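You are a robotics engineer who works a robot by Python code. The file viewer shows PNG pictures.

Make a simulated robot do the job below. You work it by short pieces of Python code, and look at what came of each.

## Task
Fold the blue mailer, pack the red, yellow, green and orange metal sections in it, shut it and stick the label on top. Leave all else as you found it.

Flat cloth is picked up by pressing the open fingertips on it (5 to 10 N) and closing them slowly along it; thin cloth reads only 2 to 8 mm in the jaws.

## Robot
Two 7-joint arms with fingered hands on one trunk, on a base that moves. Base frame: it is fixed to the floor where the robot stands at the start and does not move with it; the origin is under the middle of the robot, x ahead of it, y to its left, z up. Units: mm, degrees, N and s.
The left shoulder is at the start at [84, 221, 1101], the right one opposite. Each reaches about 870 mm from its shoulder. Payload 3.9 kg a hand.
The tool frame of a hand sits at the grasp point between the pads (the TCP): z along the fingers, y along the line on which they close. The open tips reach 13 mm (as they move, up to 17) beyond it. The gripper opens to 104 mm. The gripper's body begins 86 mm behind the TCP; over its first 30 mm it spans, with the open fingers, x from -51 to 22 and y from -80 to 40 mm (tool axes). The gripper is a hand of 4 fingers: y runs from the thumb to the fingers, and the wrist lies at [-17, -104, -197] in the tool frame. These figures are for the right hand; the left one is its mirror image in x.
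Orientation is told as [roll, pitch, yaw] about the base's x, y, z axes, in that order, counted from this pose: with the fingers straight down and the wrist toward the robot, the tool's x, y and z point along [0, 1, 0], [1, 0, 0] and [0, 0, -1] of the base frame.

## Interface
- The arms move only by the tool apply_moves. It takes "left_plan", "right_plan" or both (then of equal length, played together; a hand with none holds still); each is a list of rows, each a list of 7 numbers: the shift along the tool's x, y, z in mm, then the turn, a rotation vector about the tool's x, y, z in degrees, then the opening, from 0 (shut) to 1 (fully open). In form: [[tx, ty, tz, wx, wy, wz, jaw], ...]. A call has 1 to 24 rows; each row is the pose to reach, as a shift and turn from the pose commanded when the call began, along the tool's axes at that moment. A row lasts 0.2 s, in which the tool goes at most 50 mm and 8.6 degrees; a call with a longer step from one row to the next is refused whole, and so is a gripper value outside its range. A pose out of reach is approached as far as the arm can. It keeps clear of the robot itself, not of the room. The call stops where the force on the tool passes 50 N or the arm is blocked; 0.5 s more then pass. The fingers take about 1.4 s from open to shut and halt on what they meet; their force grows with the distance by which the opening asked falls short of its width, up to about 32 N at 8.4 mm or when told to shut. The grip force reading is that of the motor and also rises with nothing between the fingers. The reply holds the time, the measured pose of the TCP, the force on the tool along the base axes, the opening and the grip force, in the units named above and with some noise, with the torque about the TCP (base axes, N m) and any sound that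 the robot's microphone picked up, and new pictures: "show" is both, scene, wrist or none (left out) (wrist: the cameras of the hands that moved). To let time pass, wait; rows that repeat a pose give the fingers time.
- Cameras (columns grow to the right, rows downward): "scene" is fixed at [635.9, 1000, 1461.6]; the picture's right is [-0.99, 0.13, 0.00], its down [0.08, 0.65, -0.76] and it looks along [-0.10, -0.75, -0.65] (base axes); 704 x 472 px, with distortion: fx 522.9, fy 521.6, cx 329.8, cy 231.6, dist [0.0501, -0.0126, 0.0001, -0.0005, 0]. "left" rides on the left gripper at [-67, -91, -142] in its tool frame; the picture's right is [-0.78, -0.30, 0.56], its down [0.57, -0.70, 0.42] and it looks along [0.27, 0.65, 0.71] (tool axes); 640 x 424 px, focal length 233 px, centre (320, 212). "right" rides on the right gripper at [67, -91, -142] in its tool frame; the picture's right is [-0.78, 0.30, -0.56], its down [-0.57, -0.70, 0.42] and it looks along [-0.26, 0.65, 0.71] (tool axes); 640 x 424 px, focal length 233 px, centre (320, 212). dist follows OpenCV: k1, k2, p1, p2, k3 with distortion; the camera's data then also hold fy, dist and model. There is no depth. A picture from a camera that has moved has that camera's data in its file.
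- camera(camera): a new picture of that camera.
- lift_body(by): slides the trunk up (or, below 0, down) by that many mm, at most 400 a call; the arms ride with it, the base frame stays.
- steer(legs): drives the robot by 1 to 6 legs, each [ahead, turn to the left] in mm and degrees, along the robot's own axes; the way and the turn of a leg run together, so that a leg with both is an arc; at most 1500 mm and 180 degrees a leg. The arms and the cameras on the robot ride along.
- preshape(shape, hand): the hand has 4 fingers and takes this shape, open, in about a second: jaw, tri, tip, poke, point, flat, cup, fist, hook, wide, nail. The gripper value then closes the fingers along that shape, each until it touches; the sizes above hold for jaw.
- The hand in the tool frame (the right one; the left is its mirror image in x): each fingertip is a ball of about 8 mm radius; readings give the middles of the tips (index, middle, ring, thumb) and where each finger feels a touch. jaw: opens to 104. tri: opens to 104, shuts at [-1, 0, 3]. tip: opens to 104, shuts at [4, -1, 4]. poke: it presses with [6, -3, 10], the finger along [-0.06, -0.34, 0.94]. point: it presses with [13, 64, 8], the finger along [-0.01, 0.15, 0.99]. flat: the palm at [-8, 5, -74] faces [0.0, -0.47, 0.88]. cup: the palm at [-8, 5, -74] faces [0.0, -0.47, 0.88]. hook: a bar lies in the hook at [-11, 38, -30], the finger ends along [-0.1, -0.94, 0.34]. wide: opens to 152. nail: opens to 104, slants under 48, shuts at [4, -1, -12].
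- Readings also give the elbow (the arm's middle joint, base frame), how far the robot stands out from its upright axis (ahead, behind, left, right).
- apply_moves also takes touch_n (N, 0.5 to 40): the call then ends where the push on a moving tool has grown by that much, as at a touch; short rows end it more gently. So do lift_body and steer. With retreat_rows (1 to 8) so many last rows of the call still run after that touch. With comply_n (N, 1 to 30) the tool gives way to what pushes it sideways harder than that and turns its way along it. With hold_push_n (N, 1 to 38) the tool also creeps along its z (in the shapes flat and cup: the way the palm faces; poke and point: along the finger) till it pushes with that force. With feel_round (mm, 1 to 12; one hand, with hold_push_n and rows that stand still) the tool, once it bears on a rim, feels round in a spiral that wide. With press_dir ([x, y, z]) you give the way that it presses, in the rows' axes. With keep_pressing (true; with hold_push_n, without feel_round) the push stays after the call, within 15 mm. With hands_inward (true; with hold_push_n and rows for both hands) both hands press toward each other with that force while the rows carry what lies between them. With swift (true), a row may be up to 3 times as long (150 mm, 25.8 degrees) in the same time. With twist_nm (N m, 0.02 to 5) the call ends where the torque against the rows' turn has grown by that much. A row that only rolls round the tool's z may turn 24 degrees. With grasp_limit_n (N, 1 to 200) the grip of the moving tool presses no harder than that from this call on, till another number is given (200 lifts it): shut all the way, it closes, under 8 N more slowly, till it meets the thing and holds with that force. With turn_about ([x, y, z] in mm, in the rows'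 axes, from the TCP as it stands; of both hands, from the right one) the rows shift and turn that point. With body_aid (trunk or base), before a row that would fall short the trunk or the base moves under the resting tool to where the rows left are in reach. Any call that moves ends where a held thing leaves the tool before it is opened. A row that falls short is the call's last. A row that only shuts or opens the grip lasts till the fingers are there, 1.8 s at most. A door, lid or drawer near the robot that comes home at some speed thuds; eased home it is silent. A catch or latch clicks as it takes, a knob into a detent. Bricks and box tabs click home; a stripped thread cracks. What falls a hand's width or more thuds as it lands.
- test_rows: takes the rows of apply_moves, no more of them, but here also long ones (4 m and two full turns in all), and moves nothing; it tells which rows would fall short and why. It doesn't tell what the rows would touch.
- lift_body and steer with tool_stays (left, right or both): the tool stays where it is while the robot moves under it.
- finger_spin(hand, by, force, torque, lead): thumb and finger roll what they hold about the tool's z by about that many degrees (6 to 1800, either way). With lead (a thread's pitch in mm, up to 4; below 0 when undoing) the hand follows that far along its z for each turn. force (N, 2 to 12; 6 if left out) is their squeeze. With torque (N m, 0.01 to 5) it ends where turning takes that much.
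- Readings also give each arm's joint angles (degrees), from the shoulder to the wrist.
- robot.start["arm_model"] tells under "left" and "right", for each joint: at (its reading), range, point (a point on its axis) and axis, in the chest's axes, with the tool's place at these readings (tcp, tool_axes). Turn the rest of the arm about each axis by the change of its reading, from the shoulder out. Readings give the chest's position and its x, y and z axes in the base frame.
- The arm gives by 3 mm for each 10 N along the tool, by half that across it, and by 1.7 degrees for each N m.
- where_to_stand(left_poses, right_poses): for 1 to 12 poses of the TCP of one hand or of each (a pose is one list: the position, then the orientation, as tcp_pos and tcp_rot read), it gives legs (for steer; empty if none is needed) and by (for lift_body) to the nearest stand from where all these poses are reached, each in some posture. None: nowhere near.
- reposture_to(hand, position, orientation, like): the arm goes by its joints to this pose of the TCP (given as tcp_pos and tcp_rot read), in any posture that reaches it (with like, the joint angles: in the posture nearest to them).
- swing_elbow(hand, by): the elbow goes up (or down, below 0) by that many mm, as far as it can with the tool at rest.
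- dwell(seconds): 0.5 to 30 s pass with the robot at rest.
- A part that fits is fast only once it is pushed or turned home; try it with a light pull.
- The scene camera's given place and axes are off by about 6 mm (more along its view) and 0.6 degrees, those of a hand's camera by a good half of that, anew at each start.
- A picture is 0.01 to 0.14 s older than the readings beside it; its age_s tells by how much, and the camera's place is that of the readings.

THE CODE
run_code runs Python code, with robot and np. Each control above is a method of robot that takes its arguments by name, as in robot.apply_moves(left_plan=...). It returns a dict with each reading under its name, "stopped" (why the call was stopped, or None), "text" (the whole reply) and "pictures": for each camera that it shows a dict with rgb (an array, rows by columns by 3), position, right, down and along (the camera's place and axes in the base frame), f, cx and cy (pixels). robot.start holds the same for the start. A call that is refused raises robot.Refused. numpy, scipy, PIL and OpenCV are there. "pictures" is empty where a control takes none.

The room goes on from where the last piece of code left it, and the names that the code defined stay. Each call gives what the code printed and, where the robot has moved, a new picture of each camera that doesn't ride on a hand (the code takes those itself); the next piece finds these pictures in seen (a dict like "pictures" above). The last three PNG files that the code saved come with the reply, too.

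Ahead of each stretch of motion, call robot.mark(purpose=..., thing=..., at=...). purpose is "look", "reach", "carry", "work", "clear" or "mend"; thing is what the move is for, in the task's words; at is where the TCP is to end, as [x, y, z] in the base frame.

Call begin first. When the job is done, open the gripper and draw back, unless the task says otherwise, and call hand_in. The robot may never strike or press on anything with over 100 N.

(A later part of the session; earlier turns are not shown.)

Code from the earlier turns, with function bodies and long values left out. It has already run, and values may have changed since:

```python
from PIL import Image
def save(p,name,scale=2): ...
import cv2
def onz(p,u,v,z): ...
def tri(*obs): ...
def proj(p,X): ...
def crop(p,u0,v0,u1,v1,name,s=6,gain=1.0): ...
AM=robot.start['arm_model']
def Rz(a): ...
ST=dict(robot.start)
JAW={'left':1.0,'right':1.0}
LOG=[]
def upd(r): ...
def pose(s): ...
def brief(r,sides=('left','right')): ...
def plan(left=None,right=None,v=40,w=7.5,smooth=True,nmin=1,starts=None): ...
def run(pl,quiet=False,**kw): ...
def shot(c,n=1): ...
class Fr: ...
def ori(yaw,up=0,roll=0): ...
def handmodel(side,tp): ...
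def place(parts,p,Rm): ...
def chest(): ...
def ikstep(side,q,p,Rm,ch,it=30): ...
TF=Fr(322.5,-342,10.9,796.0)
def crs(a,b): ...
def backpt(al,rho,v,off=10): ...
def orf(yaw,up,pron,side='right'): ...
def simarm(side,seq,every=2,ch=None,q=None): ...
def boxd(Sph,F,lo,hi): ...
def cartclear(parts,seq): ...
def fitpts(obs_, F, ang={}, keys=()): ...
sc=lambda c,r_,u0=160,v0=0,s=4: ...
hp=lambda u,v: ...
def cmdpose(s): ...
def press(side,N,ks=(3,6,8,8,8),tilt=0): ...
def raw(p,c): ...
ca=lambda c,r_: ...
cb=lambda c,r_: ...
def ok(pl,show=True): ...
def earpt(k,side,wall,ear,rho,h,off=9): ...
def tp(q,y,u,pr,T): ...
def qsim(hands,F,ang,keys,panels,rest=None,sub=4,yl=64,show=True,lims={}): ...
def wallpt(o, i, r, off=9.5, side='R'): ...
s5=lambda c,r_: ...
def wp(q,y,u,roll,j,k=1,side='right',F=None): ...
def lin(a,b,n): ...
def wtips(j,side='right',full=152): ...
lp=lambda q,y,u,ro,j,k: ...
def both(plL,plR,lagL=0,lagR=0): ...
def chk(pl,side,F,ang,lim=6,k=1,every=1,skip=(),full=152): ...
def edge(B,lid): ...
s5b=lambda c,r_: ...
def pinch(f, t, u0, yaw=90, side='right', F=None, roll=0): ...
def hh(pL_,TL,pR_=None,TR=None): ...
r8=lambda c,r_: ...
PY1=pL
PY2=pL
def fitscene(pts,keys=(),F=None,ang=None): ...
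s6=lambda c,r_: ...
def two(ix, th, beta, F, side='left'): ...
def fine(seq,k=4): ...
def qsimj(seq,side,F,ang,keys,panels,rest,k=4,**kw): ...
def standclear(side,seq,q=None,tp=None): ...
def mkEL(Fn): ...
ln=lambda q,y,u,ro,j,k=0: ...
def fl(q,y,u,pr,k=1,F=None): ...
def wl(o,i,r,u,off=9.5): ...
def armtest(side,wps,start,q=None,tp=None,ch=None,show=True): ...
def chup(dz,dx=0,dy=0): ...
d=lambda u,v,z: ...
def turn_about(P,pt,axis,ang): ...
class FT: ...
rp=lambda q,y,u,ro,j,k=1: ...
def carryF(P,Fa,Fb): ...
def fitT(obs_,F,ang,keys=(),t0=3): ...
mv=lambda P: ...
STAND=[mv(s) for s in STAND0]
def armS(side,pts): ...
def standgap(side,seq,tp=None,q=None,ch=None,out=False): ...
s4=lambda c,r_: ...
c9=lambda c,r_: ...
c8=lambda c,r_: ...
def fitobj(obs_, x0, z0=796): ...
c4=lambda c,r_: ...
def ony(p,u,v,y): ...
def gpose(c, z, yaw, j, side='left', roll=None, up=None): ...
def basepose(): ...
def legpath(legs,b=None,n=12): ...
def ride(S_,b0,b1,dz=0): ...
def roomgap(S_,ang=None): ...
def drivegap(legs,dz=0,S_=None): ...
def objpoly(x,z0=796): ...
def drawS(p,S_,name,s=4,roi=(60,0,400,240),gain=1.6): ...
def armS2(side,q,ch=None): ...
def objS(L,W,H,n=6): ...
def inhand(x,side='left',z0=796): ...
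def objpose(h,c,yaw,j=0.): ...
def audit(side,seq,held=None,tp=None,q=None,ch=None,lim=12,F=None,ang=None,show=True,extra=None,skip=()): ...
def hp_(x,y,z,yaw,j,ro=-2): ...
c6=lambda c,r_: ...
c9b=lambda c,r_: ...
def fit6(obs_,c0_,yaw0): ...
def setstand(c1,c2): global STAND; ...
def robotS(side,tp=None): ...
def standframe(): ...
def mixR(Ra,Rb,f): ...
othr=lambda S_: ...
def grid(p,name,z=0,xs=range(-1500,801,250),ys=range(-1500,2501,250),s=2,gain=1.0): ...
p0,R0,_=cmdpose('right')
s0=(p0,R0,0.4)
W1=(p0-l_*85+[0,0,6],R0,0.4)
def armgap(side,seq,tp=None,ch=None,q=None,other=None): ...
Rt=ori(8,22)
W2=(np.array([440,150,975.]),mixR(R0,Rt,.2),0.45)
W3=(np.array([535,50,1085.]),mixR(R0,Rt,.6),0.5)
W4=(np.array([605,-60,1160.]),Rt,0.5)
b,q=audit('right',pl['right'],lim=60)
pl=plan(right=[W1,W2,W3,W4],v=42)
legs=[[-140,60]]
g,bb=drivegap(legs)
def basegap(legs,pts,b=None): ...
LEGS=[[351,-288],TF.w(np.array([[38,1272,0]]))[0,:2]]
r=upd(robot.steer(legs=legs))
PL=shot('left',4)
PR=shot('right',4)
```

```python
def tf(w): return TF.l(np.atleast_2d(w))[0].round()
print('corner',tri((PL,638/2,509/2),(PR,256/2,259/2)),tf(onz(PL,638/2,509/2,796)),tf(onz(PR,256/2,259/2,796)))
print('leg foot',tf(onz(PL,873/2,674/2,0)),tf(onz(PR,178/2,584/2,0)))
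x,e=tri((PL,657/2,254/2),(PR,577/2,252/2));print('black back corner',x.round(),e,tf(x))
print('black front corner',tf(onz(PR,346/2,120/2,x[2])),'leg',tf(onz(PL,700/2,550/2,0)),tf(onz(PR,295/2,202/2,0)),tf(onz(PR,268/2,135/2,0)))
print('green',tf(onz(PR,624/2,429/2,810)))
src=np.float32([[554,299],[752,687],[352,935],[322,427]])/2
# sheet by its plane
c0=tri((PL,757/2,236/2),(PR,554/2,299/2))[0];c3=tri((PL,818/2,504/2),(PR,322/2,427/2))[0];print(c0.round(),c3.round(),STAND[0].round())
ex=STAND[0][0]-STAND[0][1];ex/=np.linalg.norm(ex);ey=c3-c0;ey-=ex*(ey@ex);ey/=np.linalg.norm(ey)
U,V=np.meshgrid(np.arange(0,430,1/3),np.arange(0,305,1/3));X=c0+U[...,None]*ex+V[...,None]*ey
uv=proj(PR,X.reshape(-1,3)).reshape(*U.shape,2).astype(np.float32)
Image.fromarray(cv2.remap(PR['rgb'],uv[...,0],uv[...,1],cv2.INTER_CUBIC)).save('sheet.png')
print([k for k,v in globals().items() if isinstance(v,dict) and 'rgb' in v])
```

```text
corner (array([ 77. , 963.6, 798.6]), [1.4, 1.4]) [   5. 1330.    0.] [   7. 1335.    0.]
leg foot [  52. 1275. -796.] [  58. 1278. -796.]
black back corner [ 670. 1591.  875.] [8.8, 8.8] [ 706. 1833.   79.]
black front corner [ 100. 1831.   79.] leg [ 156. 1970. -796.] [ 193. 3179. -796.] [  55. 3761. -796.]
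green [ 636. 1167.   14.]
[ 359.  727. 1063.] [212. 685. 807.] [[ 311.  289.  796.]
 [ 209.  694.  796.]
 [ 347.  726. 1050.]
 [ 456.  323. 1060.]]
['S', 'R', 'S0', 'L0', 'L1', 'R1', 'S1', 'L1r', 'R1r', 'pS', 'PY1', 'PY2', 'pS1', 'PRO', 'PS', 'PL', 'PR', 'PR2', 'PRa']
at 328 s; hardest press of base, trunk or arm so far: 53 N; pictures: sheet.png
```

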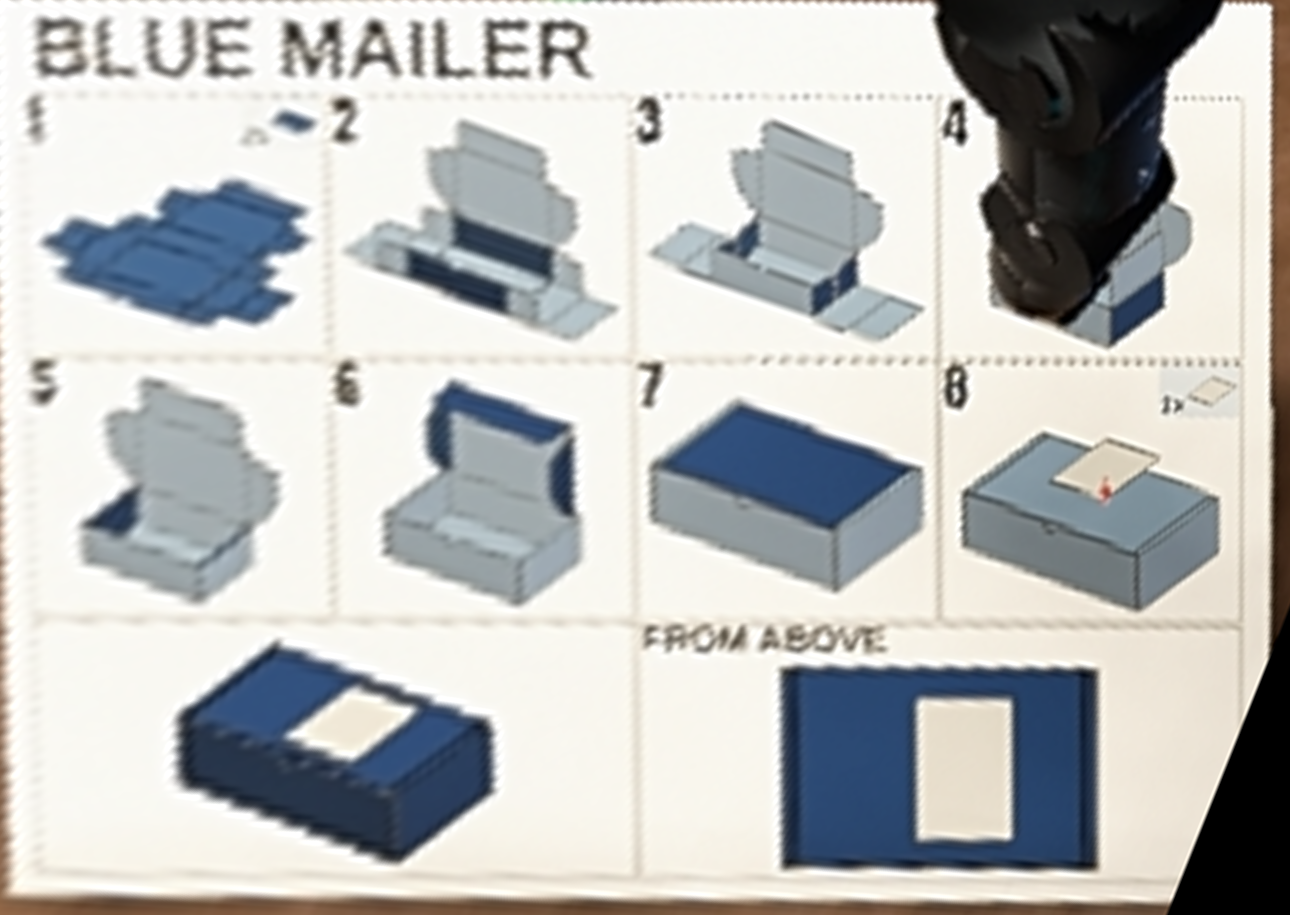

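```python
for i,p in enumerate((PY1,PY2)):
    print(np.round(p['position']),np.round(p['along'],2),proj(p,TF.w(np.array([[420,1250,10],[620,1170,10]]))).round());save(p,f'y{i}.png',2)
```

```text
[ 206. -178.  964.] [ 0.6 -0.5 -0.6] [[-10000. -10000.]
 [-10000. -10000.]]
[ 187. -265.  965.] [ 0.8 -0.4 -0.5] [[-10000. -10000.]
 [ -1479.   4075.]]
at 328 s; hardest press of base, trunk or arm so far: 53 N; pictures: y0.png, y1.png
```

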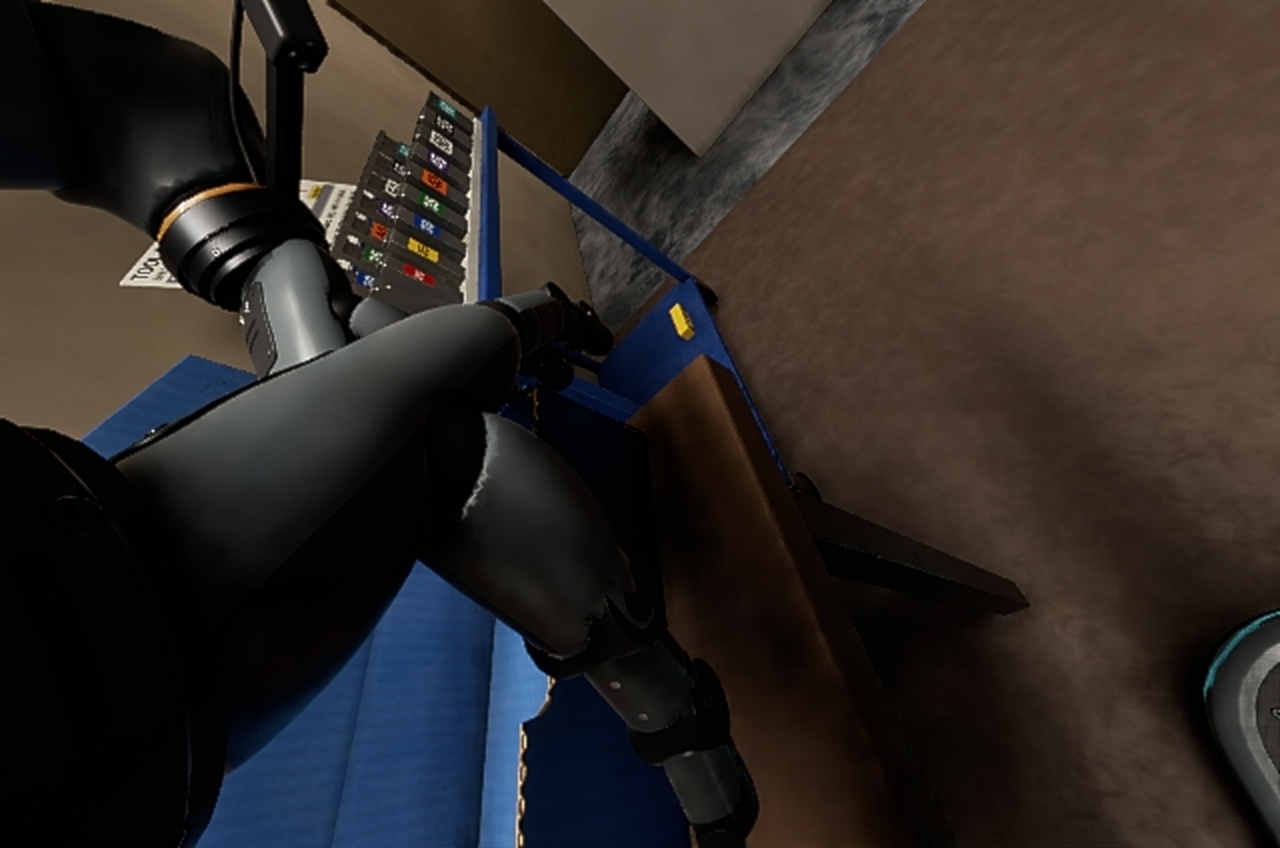

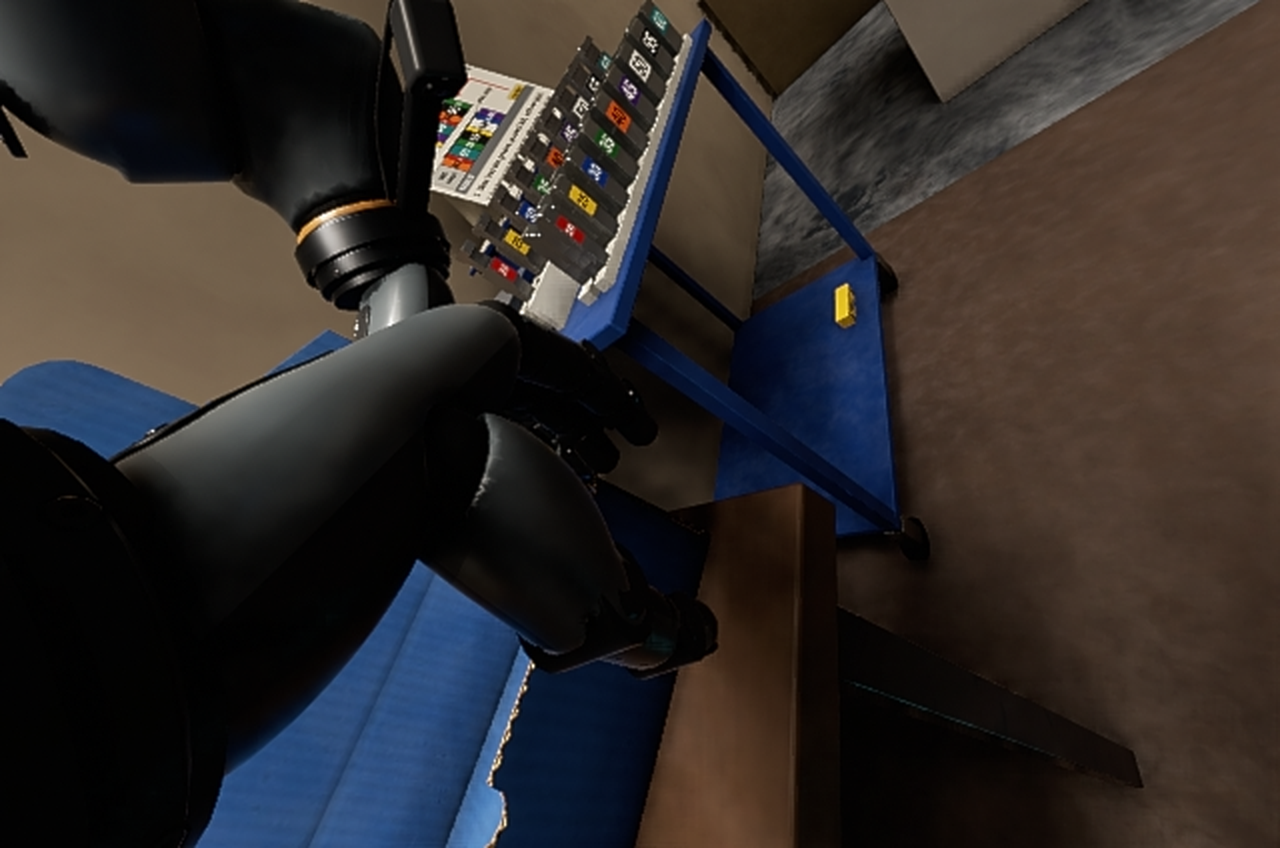

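```python
LEGS=[[351,-288],TF.w(np.array([[54,1276,0]]))[0,:2],TF.w(np.array([[140,1870,0]]))[0,:2]]
def tfb(b): return np.r_[TF.l(np.array([[b[0],b[1],0]]))[0,:2],b[2]-10.9].round(1)
print(tfb(basepose()))
from scipy.optimize import least_squares
def solve_legs(f,x0,goal,b=None):
    res=least_squares(lambda x:np.r_[(np.r_[TF.l(np.array([[*legpath(f(x),b)[-1][:2],0]]))[0,:2],legpath(f(x),b)[-1][2]-10.9]-goal)*[1,1,5],1e-3*(x-np.array(x0))],x0);return [[round(float(a),0),round(float(t),1)] for a,t in f(res.x)]
legs=solve_legs(lambda x:[[100,x[0]],[x[1],0],[140,x[2]]],[45,350,-50],[-290,900,45]);print(legs)
g,bb=drivegap(legs);print(g,tfb(bb),basegap(legs,LEGS))
# where would the region show?
def moved(p,b0,b1):
    Q=Rz(b1[2]-b0[2]);o=dict(p);o['position']=Q@(np.array(p['position'])-[b0[0],b0[1],0])+[b1[0],b1[1],0]
    for k in('right','down','along'):o[k]=Q@np.array(p[k])
    return o
for p in(PL,PR):
    m=moved(p,basepose(),bb);print(tf(m['position']),(proj(m,TF.w(np.array([[420,1250,10],[620,1170,10],[400,1030,100],[300,1200,0]])))*2).round().tolist())
```

```text
[-301.1  326.    52.1]
[[100.0, 46.8], [356.0, 0.0], [140.0, -53.9]]
{'stand': 148, 'box': 204, 'cart': 587, 'table': 331, 'wall': 475} [-290.   900.2   45. ] [130. 271. 765.]
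[ -53. 1259.  446.] [[1239.0, 296.0], [1378.0, 118.0], [2239.0, -1.0], [1371.0, 413.0]]
[   0. 1140.  463.] [[581.0, 635.0], [701.0, 655.0], [722.0, 836.0], [506.0, 718.0]]
at 328 s; hardest press of base, trunk or arm so far: 53 N; pictures: none, as the robot has not moved
```

```python
legs=solve_legs(lambda x:[[100,x[0]],[x[1],0],[190,x[2]]],[45,350,-70],[-255,945,26]);print(legs)
g,bb=drivegap(legs);print(g,tfb(bb),basegap(legs,LEGS))
for p in(PL,PR):
    m=moved(p,basepose(),bb);print(tf(m['position']),(proj(m,TF.w(np.array([[420,1250,10],[620,1170,10],[400,1030,100],[300,1200,0]])))*2).round().tolist())
assert min(g.values())>40 and basegap(legs,LEGS).min()>50
r=upd(robot.steer(legs=legs));brief(r);print(basepose(),tfb(basepose()))
PL=shot('left',4);PR=shot('right',4);save(PL,'l.png',2);save(PR,'r.png',2)
```

```text
[[100.0, 47.1], [372.0, 0.0], [190.0, -73.2]]
{'stand': 81, 'box': 204, 'cart': 587, 'table': 329, 'wall': 453} [-254.8  944.9   26. ] [129. 185. 671.]
[  86. 1207.  446.] [[977.0, 458.0], [1023.0, 301.0], [1413.0, 297.0], [1097.0, 578.0]]
[  98. 1077.  463.] [[410.0, 532.0], [562.0, 528.0], [567.0, 682.0], [313.0, 634.0]]
t 335.4 stopped: None
  left [222.3, 990.2, 1136.7] [0.2, -18.0, 37.9] F [-0.8, -0.4, -0.5] M [0.02, 0.0, 0.04] w 51.7 gf 0.1 elb [-236.1, 1034.1, 1296.8] q [35.8, 69.7, -60.2, 133.4, 7.3, -69.3, 84.6]
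  right [353.5, 778.2, 1160.2] [-0.4, -21.5, 41.7] F [-0.6, -0.7, -0.5] M [0.0, 0.03, -0.03] w 74.9 gf 0.0 elb [357.9, 331.7, 1314.3] q [47.8, 66.7, -72.9, 138.1, 2.9, -75.8, 91.3]
  * hardest press of base, trunk or arm so far : 53 N
  * stops so far : 1
[-111.4  537.5   37.7] [-259.8  945.7   26.8]
at 335 s; hardest press of base, trunk or arm so far: 53 N; pictures: scene, l.png, r.png
```

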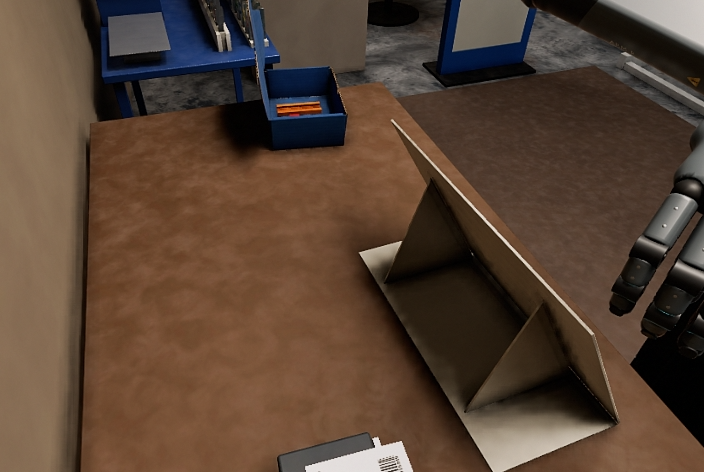

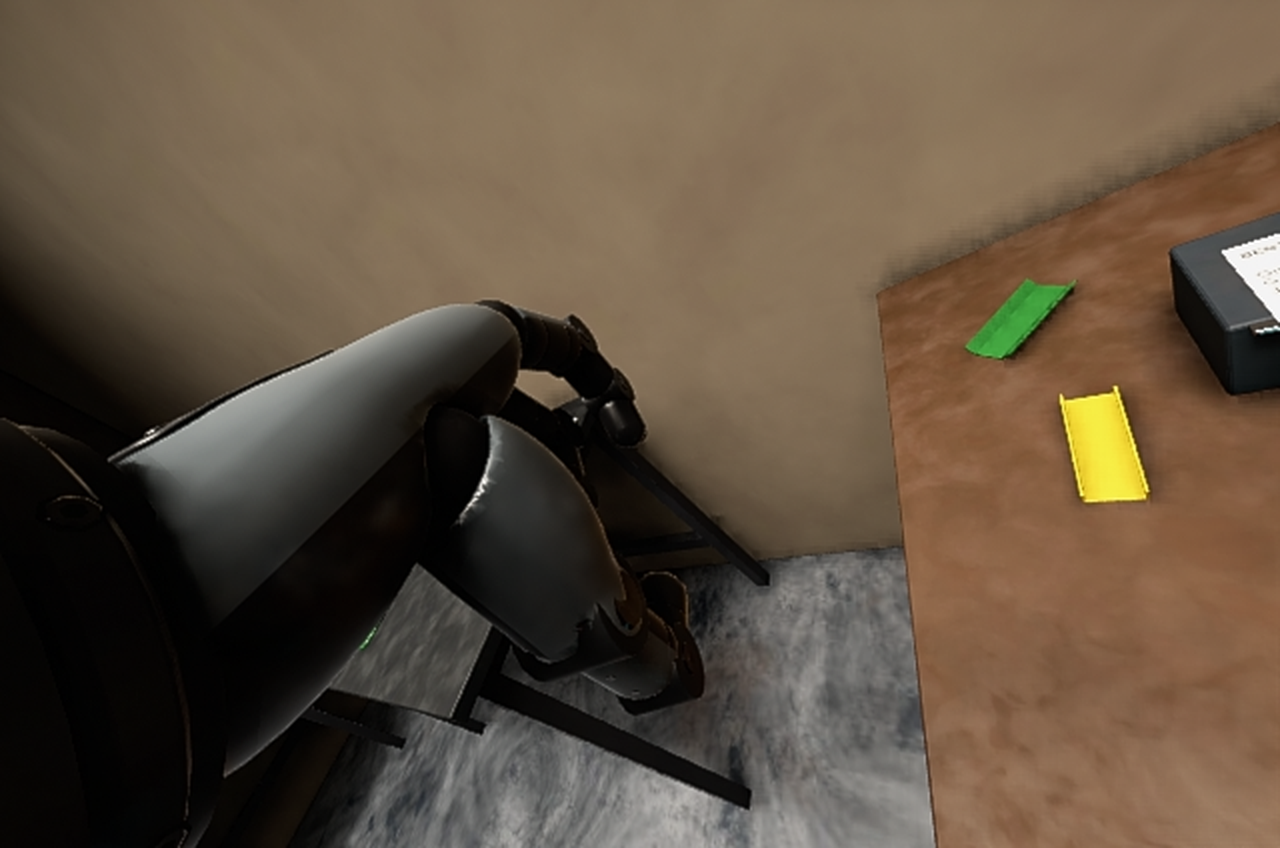

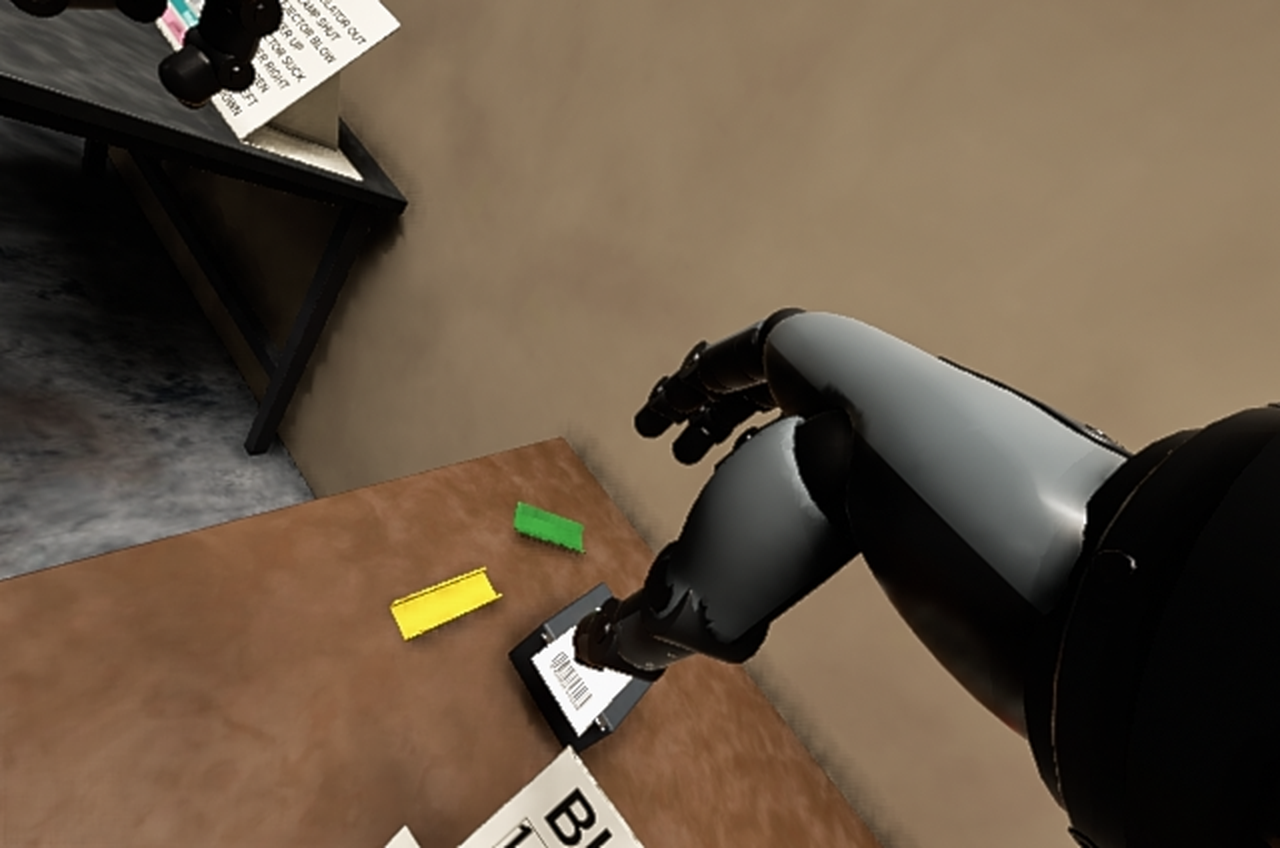

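```python
PL=shot('left',8);PR=shot('right',8);PLg,PRg=PL,PR
crop(PL,470,125,600,265,'a.png',s=8);crop(PR,185,240,345,385,'b.png',s=8,gain=1.2);crop(PL,570,90,640,210,'c.png',s=8,gain=1.4)
```

```text
at 335 s; hardest press of base, trunk or arm so far: 53 N; pictures: a.png, b.png, c.png
```

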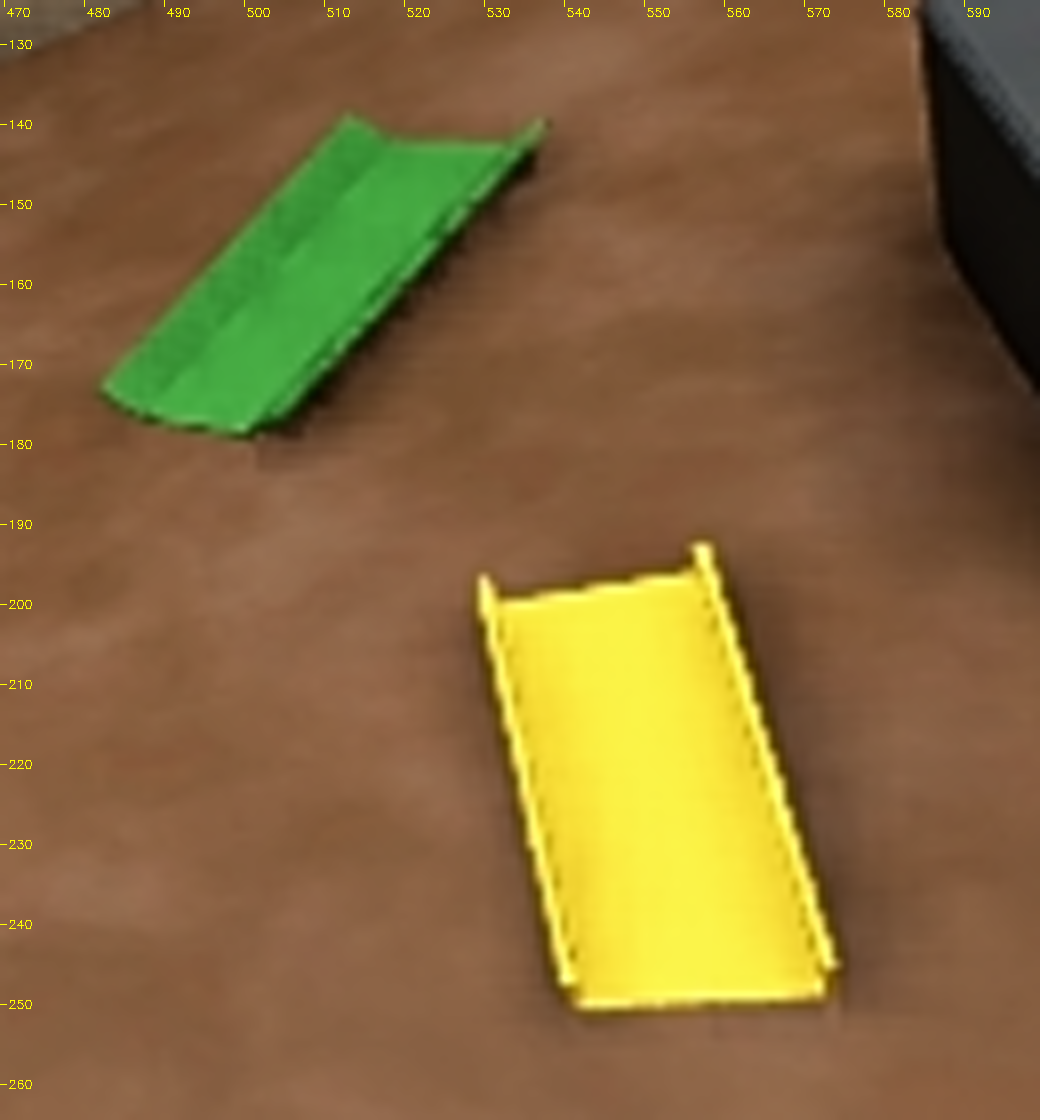

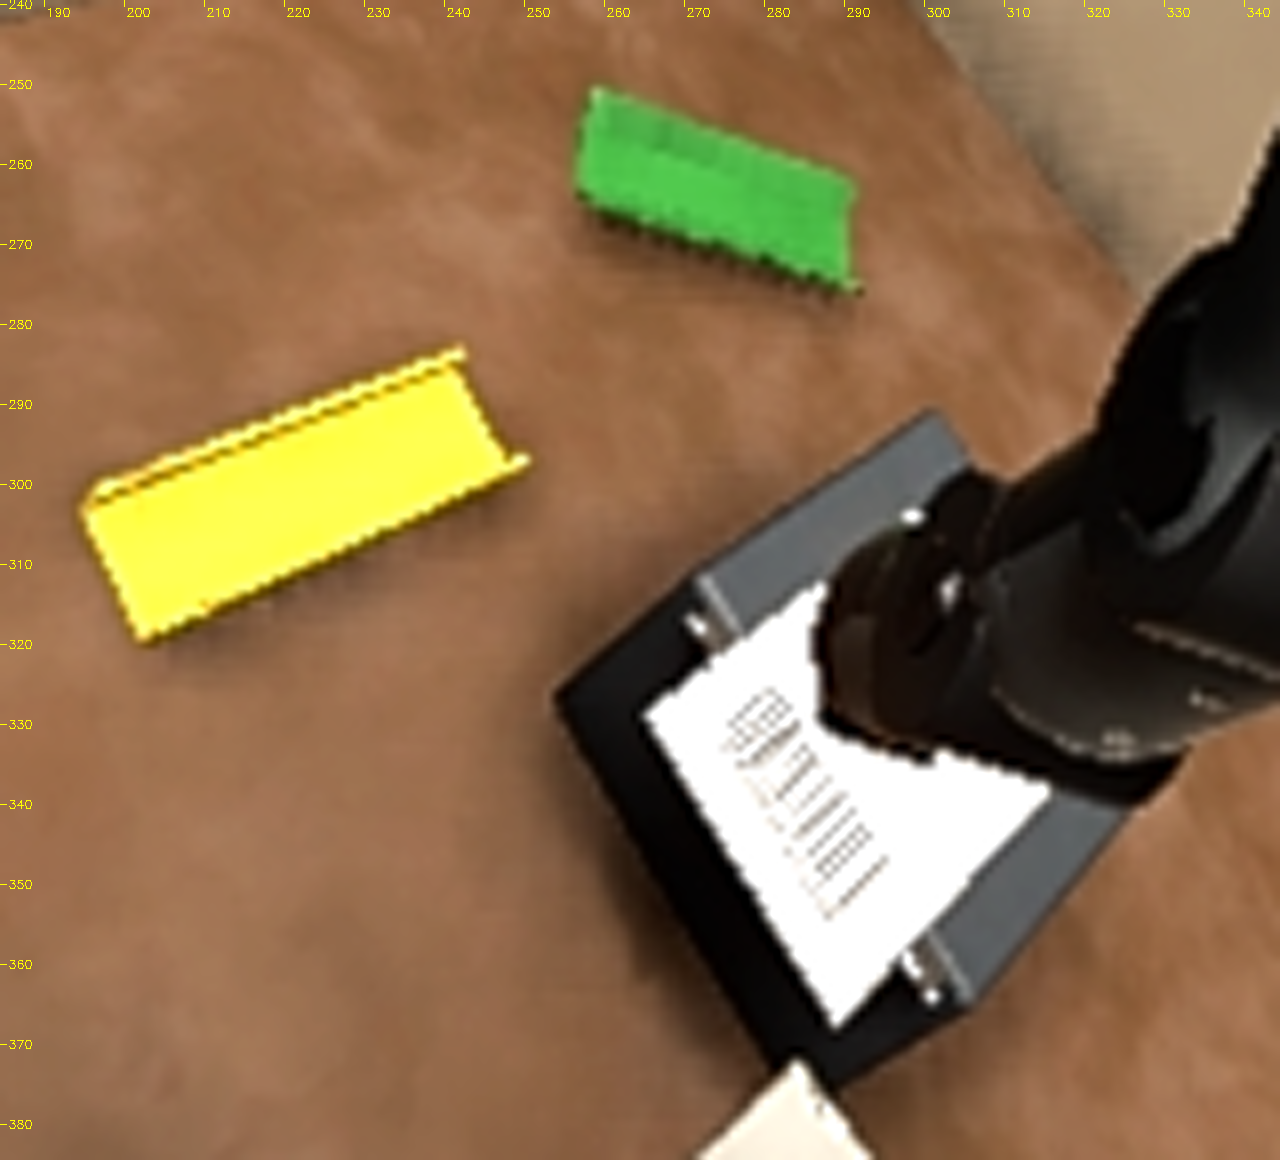

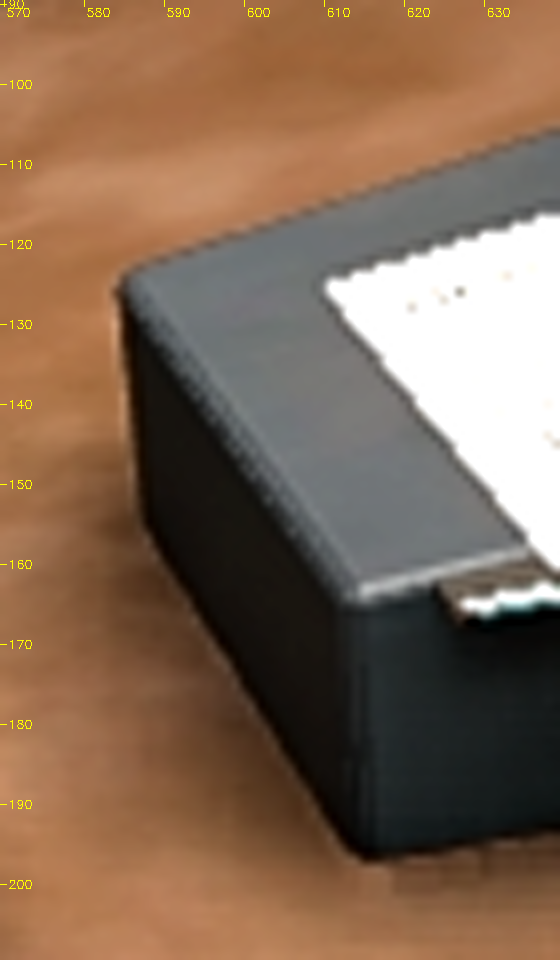

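```python
def px(x,y,u0,v0,s=8): return (u0+x/s-.5,v0+y/s-.5)
a=lambda x,y:px(x,y,470,125);b_=lambda x,y:px(x,y,185,240);c_=lambda x,y:px(x,y,570,90)
def t1(w): return TF.l(np.atleast_2d(w))[0].round(1)
def show(nm,pl_,pr_,z):
    s=nm
    if pl_ and pr_:
        x,e=tri((PL,*pl_),(PR,*pr_));s+=f' tri {t1(x)} {e}'
    if pl_: s+=f' L {t1(onz(PL,*pl_,796+z))}'
    if pr_: s+=f' R {t1(onz(PR,*pr_,796+z))}'
    print(s)
show('Y near-left bottom',a(574,1010),b_(80,512),0)
show('Y near-right bottom',a(828,998),b_(140,643),0)
show('Y far-left top',a(483,574),b_(463,346),10)
show('Y far-right top',a(706,542),b_(530,460),10)
show('Y near-left top',a(562,988),b_(100,484),10)
show('Y near-right top',a(838,968),None,10)
show('Y far-left floor',a(497,604),b_(458,368),1.5)
show('Y far-right floor',a(697,571),None,1.5)
show('G near-left top',a(100,388),b_(596,86),8)
show('G far-left top',a(350,113),b_(856,184),8)
show('G far-right top',a(546,120),b_(860,288),8)
show('G near-right top',a(284,418),b_(590,205),8)
show('G near-left floor',a(145,418),None,0)
show('G near-right floor',a(245,437),None,0)
show('G far-left floor',a(386,140),None,1)
show('G far-right floor',a(505,146),None,1)
show('D front-left bottom',c_(362,860),b_(553,698),0)
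show('D back-left bottom',c_(143,525),None,0)
show('D front-left top',c_(354,597),b_(697,573),70)
show('D back-left top',c_(118,280),b_(933,406),70)
show('D front-right top',None,b_(976,1002),70)
show('label back-left',c_(324,284),None,70)
show('label front-left',None,b_(642,714),70)
show('label front-right',None,b_(836,1028),70)
show('table corner',(878/2,294/2),(563/2,436/2),0)
show('black back corner',None,(406/2,203/2),79)
show('black back leg',(766/2,585/2),(255/2,453/2),-796)
show('black front leg',(749/2,806/2),None,-796)
show('black front corner',(450/2,718/2),None,79)
```

```text
Y near-left bottom tri [ 356.5 1199.4   -6.2] [0.6, 0.6] L [ 353.4 1199.6    0. ] R [ 352.2 1197.6    0. ]
Y near-right bottom tri [ 351.9 1163.5   -5.5] [0.5, 0.5] L [ 349.1 1164.1    0. ] R [ 348.2 1162.4    0. ]
Y far-left top tri [ 459.9 1186.1   14.8] [0.8, 0.8] L [ 465.2 1185.9   10. ] R [ 462.9 1186.9   10. ]
Y far-right top tri [ 463.2 1148.8    5.6] [0.2, 0.2] L [ 459.  1149.4   10. ] R [ 459.8 1148.2   10. ]
Y near-left top tri [ 356.5 1200.3    4.7] [0.5, 0.5] L [ 352.5 1200.4   10. ] R [ 353.9 1199.    10. ]
Y near-right top L [ 349. 1162.   10.]
Y far-left floor tri [ 468.3 1184.9   -4.2] [0.5, 0.5] L [ 462.7 1185.2    1.5] R [ 464.2 1183.8    1.5]
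Y far-right floor L [ 458.8 1151.8    1.5]
G near-left top tri [ 569.8 1246.8    9.6] [0.1, 0.1] L [ 571.4 1246.9    8. ] R [ 571.7 1247.4    8. ]
G far-left top tri [ 654.2 1171.4    7.1] [0.2, 0.2] L [ 653.3 1171.5    8. ] R [ 652.8 1171.2    8. ]
G far-right top tri [ 614.8 1137.    12. ] [0.1, 0.1] L [ 619.8 1136.3    8. ] R [ 619.4 1137.5    8. ]
G near-right top tri [ 539.6 1210.     5.6] [0.1, 0.1] L [ 537.3 1210.1    8. ] R [ 537.  1209.3    8. ]
G near-left floor L [ 562.1 1239.3    0. ]
G near-right floor L [ 542.9 1219.3    0. ]
G far-left floor L [ 644.4 1166.4    1. ]
G far-right floor L [ 623.7 1144.9    1. ]
D front-left bottom tri [ 434.5 1092.2   -4. ] [0.1, 0.1] L [ 431.4 1093.2    0. ] R [ 431.4 1092.1    0. ]
D back-left bottom L [ 538.6 1088.6    0. ]
D front-left top tri [ 433.3 1092.3   69.7] [0.2, 0.2] L [ 433.2 1092.4   70. ] R [ 432.8 1092.3   70. ]
D back-left top tri [ 542.3 1087.5   68.5] [0.7, 0.7] L [ 539.3 1088.1   70. ] R [ 541.5 1087.6   70. ]
D front-right top R [428.3 973.   70. ]
label back-left L [ 516.9 1067.    70. ]
label front-left R [ 396.4 1074.7   70. ]
label front-right R [392.6 994.8  70. ]
table corner tri [ 777.4 1337.1   -9.8] [3.9, 3.9] L [ 755.3 1333.2    0. ] R [ 769.9 1334.     0. ]
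black back corner R [ 721.3 1865.5   79. ]
black back leg tri [ 753.8 2011.5 -882. ] [9.5, 9.5] L [ 699.9 1957.5 -796. ] R [ 721.1 1954.9 -796. ]
black front leg L [ 153.1 1951.5 -796. ]
black front corner L [ 104.1 1873.3   79. ]
at 335 s; hardest press of base, trunk or arm so far: 53 N; pictures: none, as the robot has not moved
```

```python
Yc=TF.w(np.array([[406,1174.5,0]]))[0];Yy=10.9-7.0
Gc=TF.w(np.array([[595,1191.5,0]]))[0];Gy=10.9-42.0
DFr=Fr(*TF.w(np.array([[431.5,1032.7,0]]))[0,:2],10.9-2.3,796)   # dispenser: origin at the middle of its front face
print(Yc,Gc,chest(),ST['stands out'],ST['trunk travel left (down, up)'])
disp=lambda S_:boxd(S_,DFr,[-38,-60,0],[110,60,72])
def basew(u,v,h): return np.r_[TF.w(np.array([[u,v,0]]))[0,:2],h+10.9]
def chest_at(b,dz=0):
    b0=basepose();Q=Rz(b[2]-b0[2]);c,Ax=chest();return (Q@(c-[b0[0],b0[1],0])+[b[0],b[1],dz],Q@Ax)
def pose_at(side,b,dz=0):
    b0=basepose();Q=Rz(b[2]-b0[2]);p,Rm=pose(side);return (Q@(p-[b0[0],b0[1],0])+[b[0],b[1],dz],Q@Rm,JAW[side])
def trial(side,c,yaw,b,dz,j=.42,show=True):
    G=gpose(c,805,yaw,j,side);s=pose_at(side,b,dz);up=(G[0]+[0,0,150],G[1],j);mid=(np.r_[(s[0][:2]*.3+G[0][:2]*.7),max(s[0][2]-30,1100)],mixR(s[1],G[1],.7),j)
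    pl=plan(**{side:[mid,up,G]},starts={side:s})
    b_,q=audit(side,pl[side],ch=chest_at(b,dz),extra={'disp':disp},show=False)
    q,e,pts=ikstep(side,q,G[0],G[1],chest_at(b,dz))
    if show: print(side,round(yaw),'stand',b_['stand'],'disp',b_['disp'],'wall',b_['wall'][0],'e',round(e),'q',q.round(),'elb',tf(pts[3]),'reach',round(np.linalg.norm(pts[5]-pts[1])))
    return b_,q,e
print(np.array(AM['left']['range']).round().tolist(),np.array(AM['right']['range']).round().tolist())
for (u,v,h,dz) in[(-20,965,8,0),(10,970,8,0),(10,970,8,-40),(-40,975,14,0)]:
    b=basew(u,v,h);print('--',u,v,h,dz,'leg gap',basegap([[0,0]],LEGS,b))
    trial('left',Yc,Yy-90,b,dz);trial('right',Gc,Gy+90,b,dz);trial('right',Yc,Yy+90,b,dz);trial('left',Gc,Gy+90,b,dz)
```

```text
[499.1 888.1 796. ] [681.5 940.5 796. ] (array([-113.6,  536.2, 1380.5]), array([[ 0.8, -0.6, -0. ],
       [ 0.6,  0.8,  0. ],
       [ 0. , -0. ,  1. ]])) [597.0, 241.0, 535.0, 519.0] [-829.0, 111.0]
[[-66.0, 170.0], [-23.0, 147.0], [-147.0, 147.0], [2.0, 144.0], [-164.0, 164.0], [-115.0, 115.0], [-172.0, 172.0]] [[-66.0, 170.0], [-23.0, 147.0], [-147.0, 147.0], [2.0, 144.0], [-164.0, 164.0], [-115.0, 115.0], [-172.0, 172.0]]
-- -20 965 8 0 leg gap [679.  60. 638.]
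left -86 stand (121, 'index', 20) disp (14, 'middle', 20) wall 223 e 0 q [ 45.  45. -81.  78. 111. -48. -85.] elb [ 200. 1381.  441.] reach 565
right 59 stand (96, 'elbow', 16) disp (25, 'wr', 15) wall 110 e 174 q [  69.  -14. -147.   22.   79.   11.   99.] elb [290. 916. 442.] reach 643
right 94 stand (66, 'fore', 18) disp (26, 'thumb', 18) wall 212 e 0 q [  57.   11. -103.   68.   62.  -17.   10.] elb [327. 802. 419.] reach 588
left 59 stand (133, 'fore', 14) disp (58, 'fore', 14) wall 123 e 0 q [ 43.  15. -76.  45.  14. -56. 111.] elb [ 227. 1248.  380.] reach 613
-- 10 970 8 0 leg gap [679.  59. 635.]
left -86 stand (121, 'index', 20) disp (14, 'middle', 20) wall 193 e 0 q [ 44.  49. -83.  86. 108. -44. -81.] elb [ 216. 1402.  447.] reach 542
right 59 stand (109, 'elbow', 15) disp (53, 'wr', 16) wall 110 e 16 q [  63.  -10. -122.   27.   86.   -9.   33.] elb [300. 919. 417.] reach 643
right 94 stand (72, 'fore', 18) disp (26, 'thumb', 18) wall 182 e 0 q [  54.   14. -102.   74.   48.  -19.   21.] elb [350. 788. 408.] reach 569
left 59 stand (150, 'fore', 14) disp (59, 'fore', 14) wall 123 e 0 q [ 40.  21. -76.  57.  11. -61. 114.] elb [ 240. 1282.  373.] reach 591
-- 10 970 8 -40 leg gap [679.  59. 635.]
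left -86 stand (121, 'index', 20) disp (14, 'middle', 20) wall 193 e 0 q [ 45.  55. -81.  94. 106. -46. -75.] elb [ 209. 1421.  428.] reach 515
right 59 stand (84, 'elbow', 15) disp (57, 'wr', 15) wall 110 e 0 q [ 59.  -3. -91.  36.  58. -23.  30.] elb [336. 875. 383.] reach 636
right 94 stand (76, 'fore', 17) disp (26, 'thumb', 17) wall 182 e 0 q [ 55.  19. -99.  83.  46. -24.  22.] elb [362. 769. 382.] reach 543
left 59 stand (159, 'fore', 14) disp (59, 'fore', 14) wall 123 e 0 q [ 40.  26. -74.  68.  12. -68. 112.] elb [ 239. 1308.  344.] reach 566
-- -40 975 14 0 leg gap [681.  31. 607.]
left -86 stand (121, 'index', 21) disp (14, 'middle', 21) wall 270 e 0 q [ 50.  32. -80.  65. 111. -54. -87.] elb [ 179. 1358.  428.] reach 596
right 59 stand (94, 'elbow', 15) disp (38, 'wr', 15) wall 110 e 34 q [  59.  -11. -101.    9.  111.  -16.  -11.] elb [303. 899. 422.] reach 641
right 94 stand (67, 'fore', 17) disp (26, 'thumb', 17) wall 230 e 0 q [  55.   20. -101.   72.   58.  -16.   13.] elb [332. 803. 422.] reach 575
left 59 stand (110, 'fore', 13) disp (61, 'thumb', 13) wall 123 e 6 q [  66.   -6. -147.   26.   84.  -36.  120.] elb [ 211. 1170.  407.] reach 643
at 335 s; hardest press of base, trunk or arm so far: 53 N; pictures: none, as the robot has not moved
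```

```python
seen_=set()
for r in LOG:
    if r.get('left_shape')=='nail' and 'left_fingertips' in r:
        k=round(r['left_grip_width'])
        if k not in seen_: seen_.add(k);print(r['left_grip_width'],r['left_fingertips'])
print(ST['right_grip_width'],ST['right_fingertips'],wtips(.5).round(1).tolist())
legs=solve_legs(lambda x:[[x[0],x[1]],[x[2],0]],[60,-23,200],[10,972,3]);print(legs)
g,bb=drivegap(legs);print(g,tfb(bb),basegap(legs,LEGS))
trial('right',Yc,Yy+90,bb,0);trial('left',Gc,Gy+90,bb,0);
```

```text
98.9 [[-11.9, 54.4, 4.2], [11.1, -4.7, -44.9], [30.0, -8.6, -51.4], [0.5, -57.6, 3.0]]
37.6 [[-9.8, 23.7, -12.3], [10.7, -2.9, -47.5], [30.9, -7.5, -53.5], [-1.0, -26.8, -12.7]]
36.2 [[-10.0, 25.1, -12.5], [10.6, -3.4, -46.2], [30.9, -7.5, -53.5], [-1.0, -26.8, -12.7]]
20.2 [[-8.7, 15.9, -12.7], [10.6, -3.1, -57.3], [29.5, -4.9, -63.7], [0.2, -19.6, -12.1]]
18.5 [[-8.8, 15.7, -12.9], [11.4, -2.2, -58.6], [29.5, -4.9, -63.7], [0.2, -19.6, -12.1]]
36.8 [[-9.4, 25.8, -12.2], [11.6, -3.1, -45.5], [30.3, -6.5, -55.7], [0.1, -27.5, -13.9]]
51.7 [[-9.4, 33.7, -9.8], [11.6, -3.1, -45.5], [30.2, -6.8, -53.9], [0.0, -35.6, -10.7]]
74.9 [[11.0, 45.2, 4.4], [-9.8, 45.3, 3.5], [-34.7, 45.3, -0.1], [-1.1, -46.7, 2.7]] [[10.7, 45.7, 3.6], [-11.3, 46.0, 4.4], [-33.7, 46.0, 0.3], [0.0, -46.0, 2.6]]
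[[59.0, -23.8], [213.0, 0.0]]
{'stand': 81, 'box': 322, 'cart': 838, 'table': 331, 'wall': 174} [  9.6 971.9   3. ] [686.  63. 652.]
right 94 stand (67, 'fore', 18) disp (26, 'thumb', 18) wall 187 e 0 q [  57.    7. -105.   69.   57.  -18.   13.] elb [334. 796. 414.] reach 583
left 59 stand (158, 'fore', 14) disp (60, 'fore', 14) wall 123 e 0 q [ 36.  27. -73.  64.  10. -64. 116.] elb [ 249. 1298.  372.] reach 576
at 335 s; hardest press of base, trunk or arm so far: 53 N; pictures: none, as the robot has not moved
```

```python
assert min(g.values())>40 and basegap(legs,LEGS).min()>40
robot.mark(purpose='reach',thing='green metal section',at=[681,940,808])
r=upd(robot.steer(legs=legs));brief(r);print(basepose(),tfb(basepose()))
PL=shot('left',6);PR=shot('right',6);save(PL,'l.png',2);save(PR,'r.png',2)
```

```text
t 338.9 stopped: None
  left [635.2, 889.6, 1141.7] [0.2, -17.8, 13.7] F [-1.0, -0.1, -0.6] M [0.0, 0.01, -0.01] w 51.7 gf 0.0 elb [233.6, 1120.0, 1302.0] q [35.9, 69.8, -59.9, 133.8, 7.8, -69.5, 84.4]
  right [668.0, 642.5, 1162.5] [-0.3, -21.5, 17.6] F [0.6, 0.1, 0.7] M [0.03, 0.01, 0.0] w 74.9 gf 0.0 elb [488.1, 229.7, 1313.0] q [47.9, 66.9, -72.5, 138.4, 3.4, -75.9, 91.1]
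  * hardest press of base, trunk or arm so far : 53 N
  * stops so far : 1
[139.5 608.9  13.8] [  0.1 968.3   2.9]
at 339 s; hardest press of base, trunk or arm so far: 53 N; pictures: scene, l.png, r.png
```

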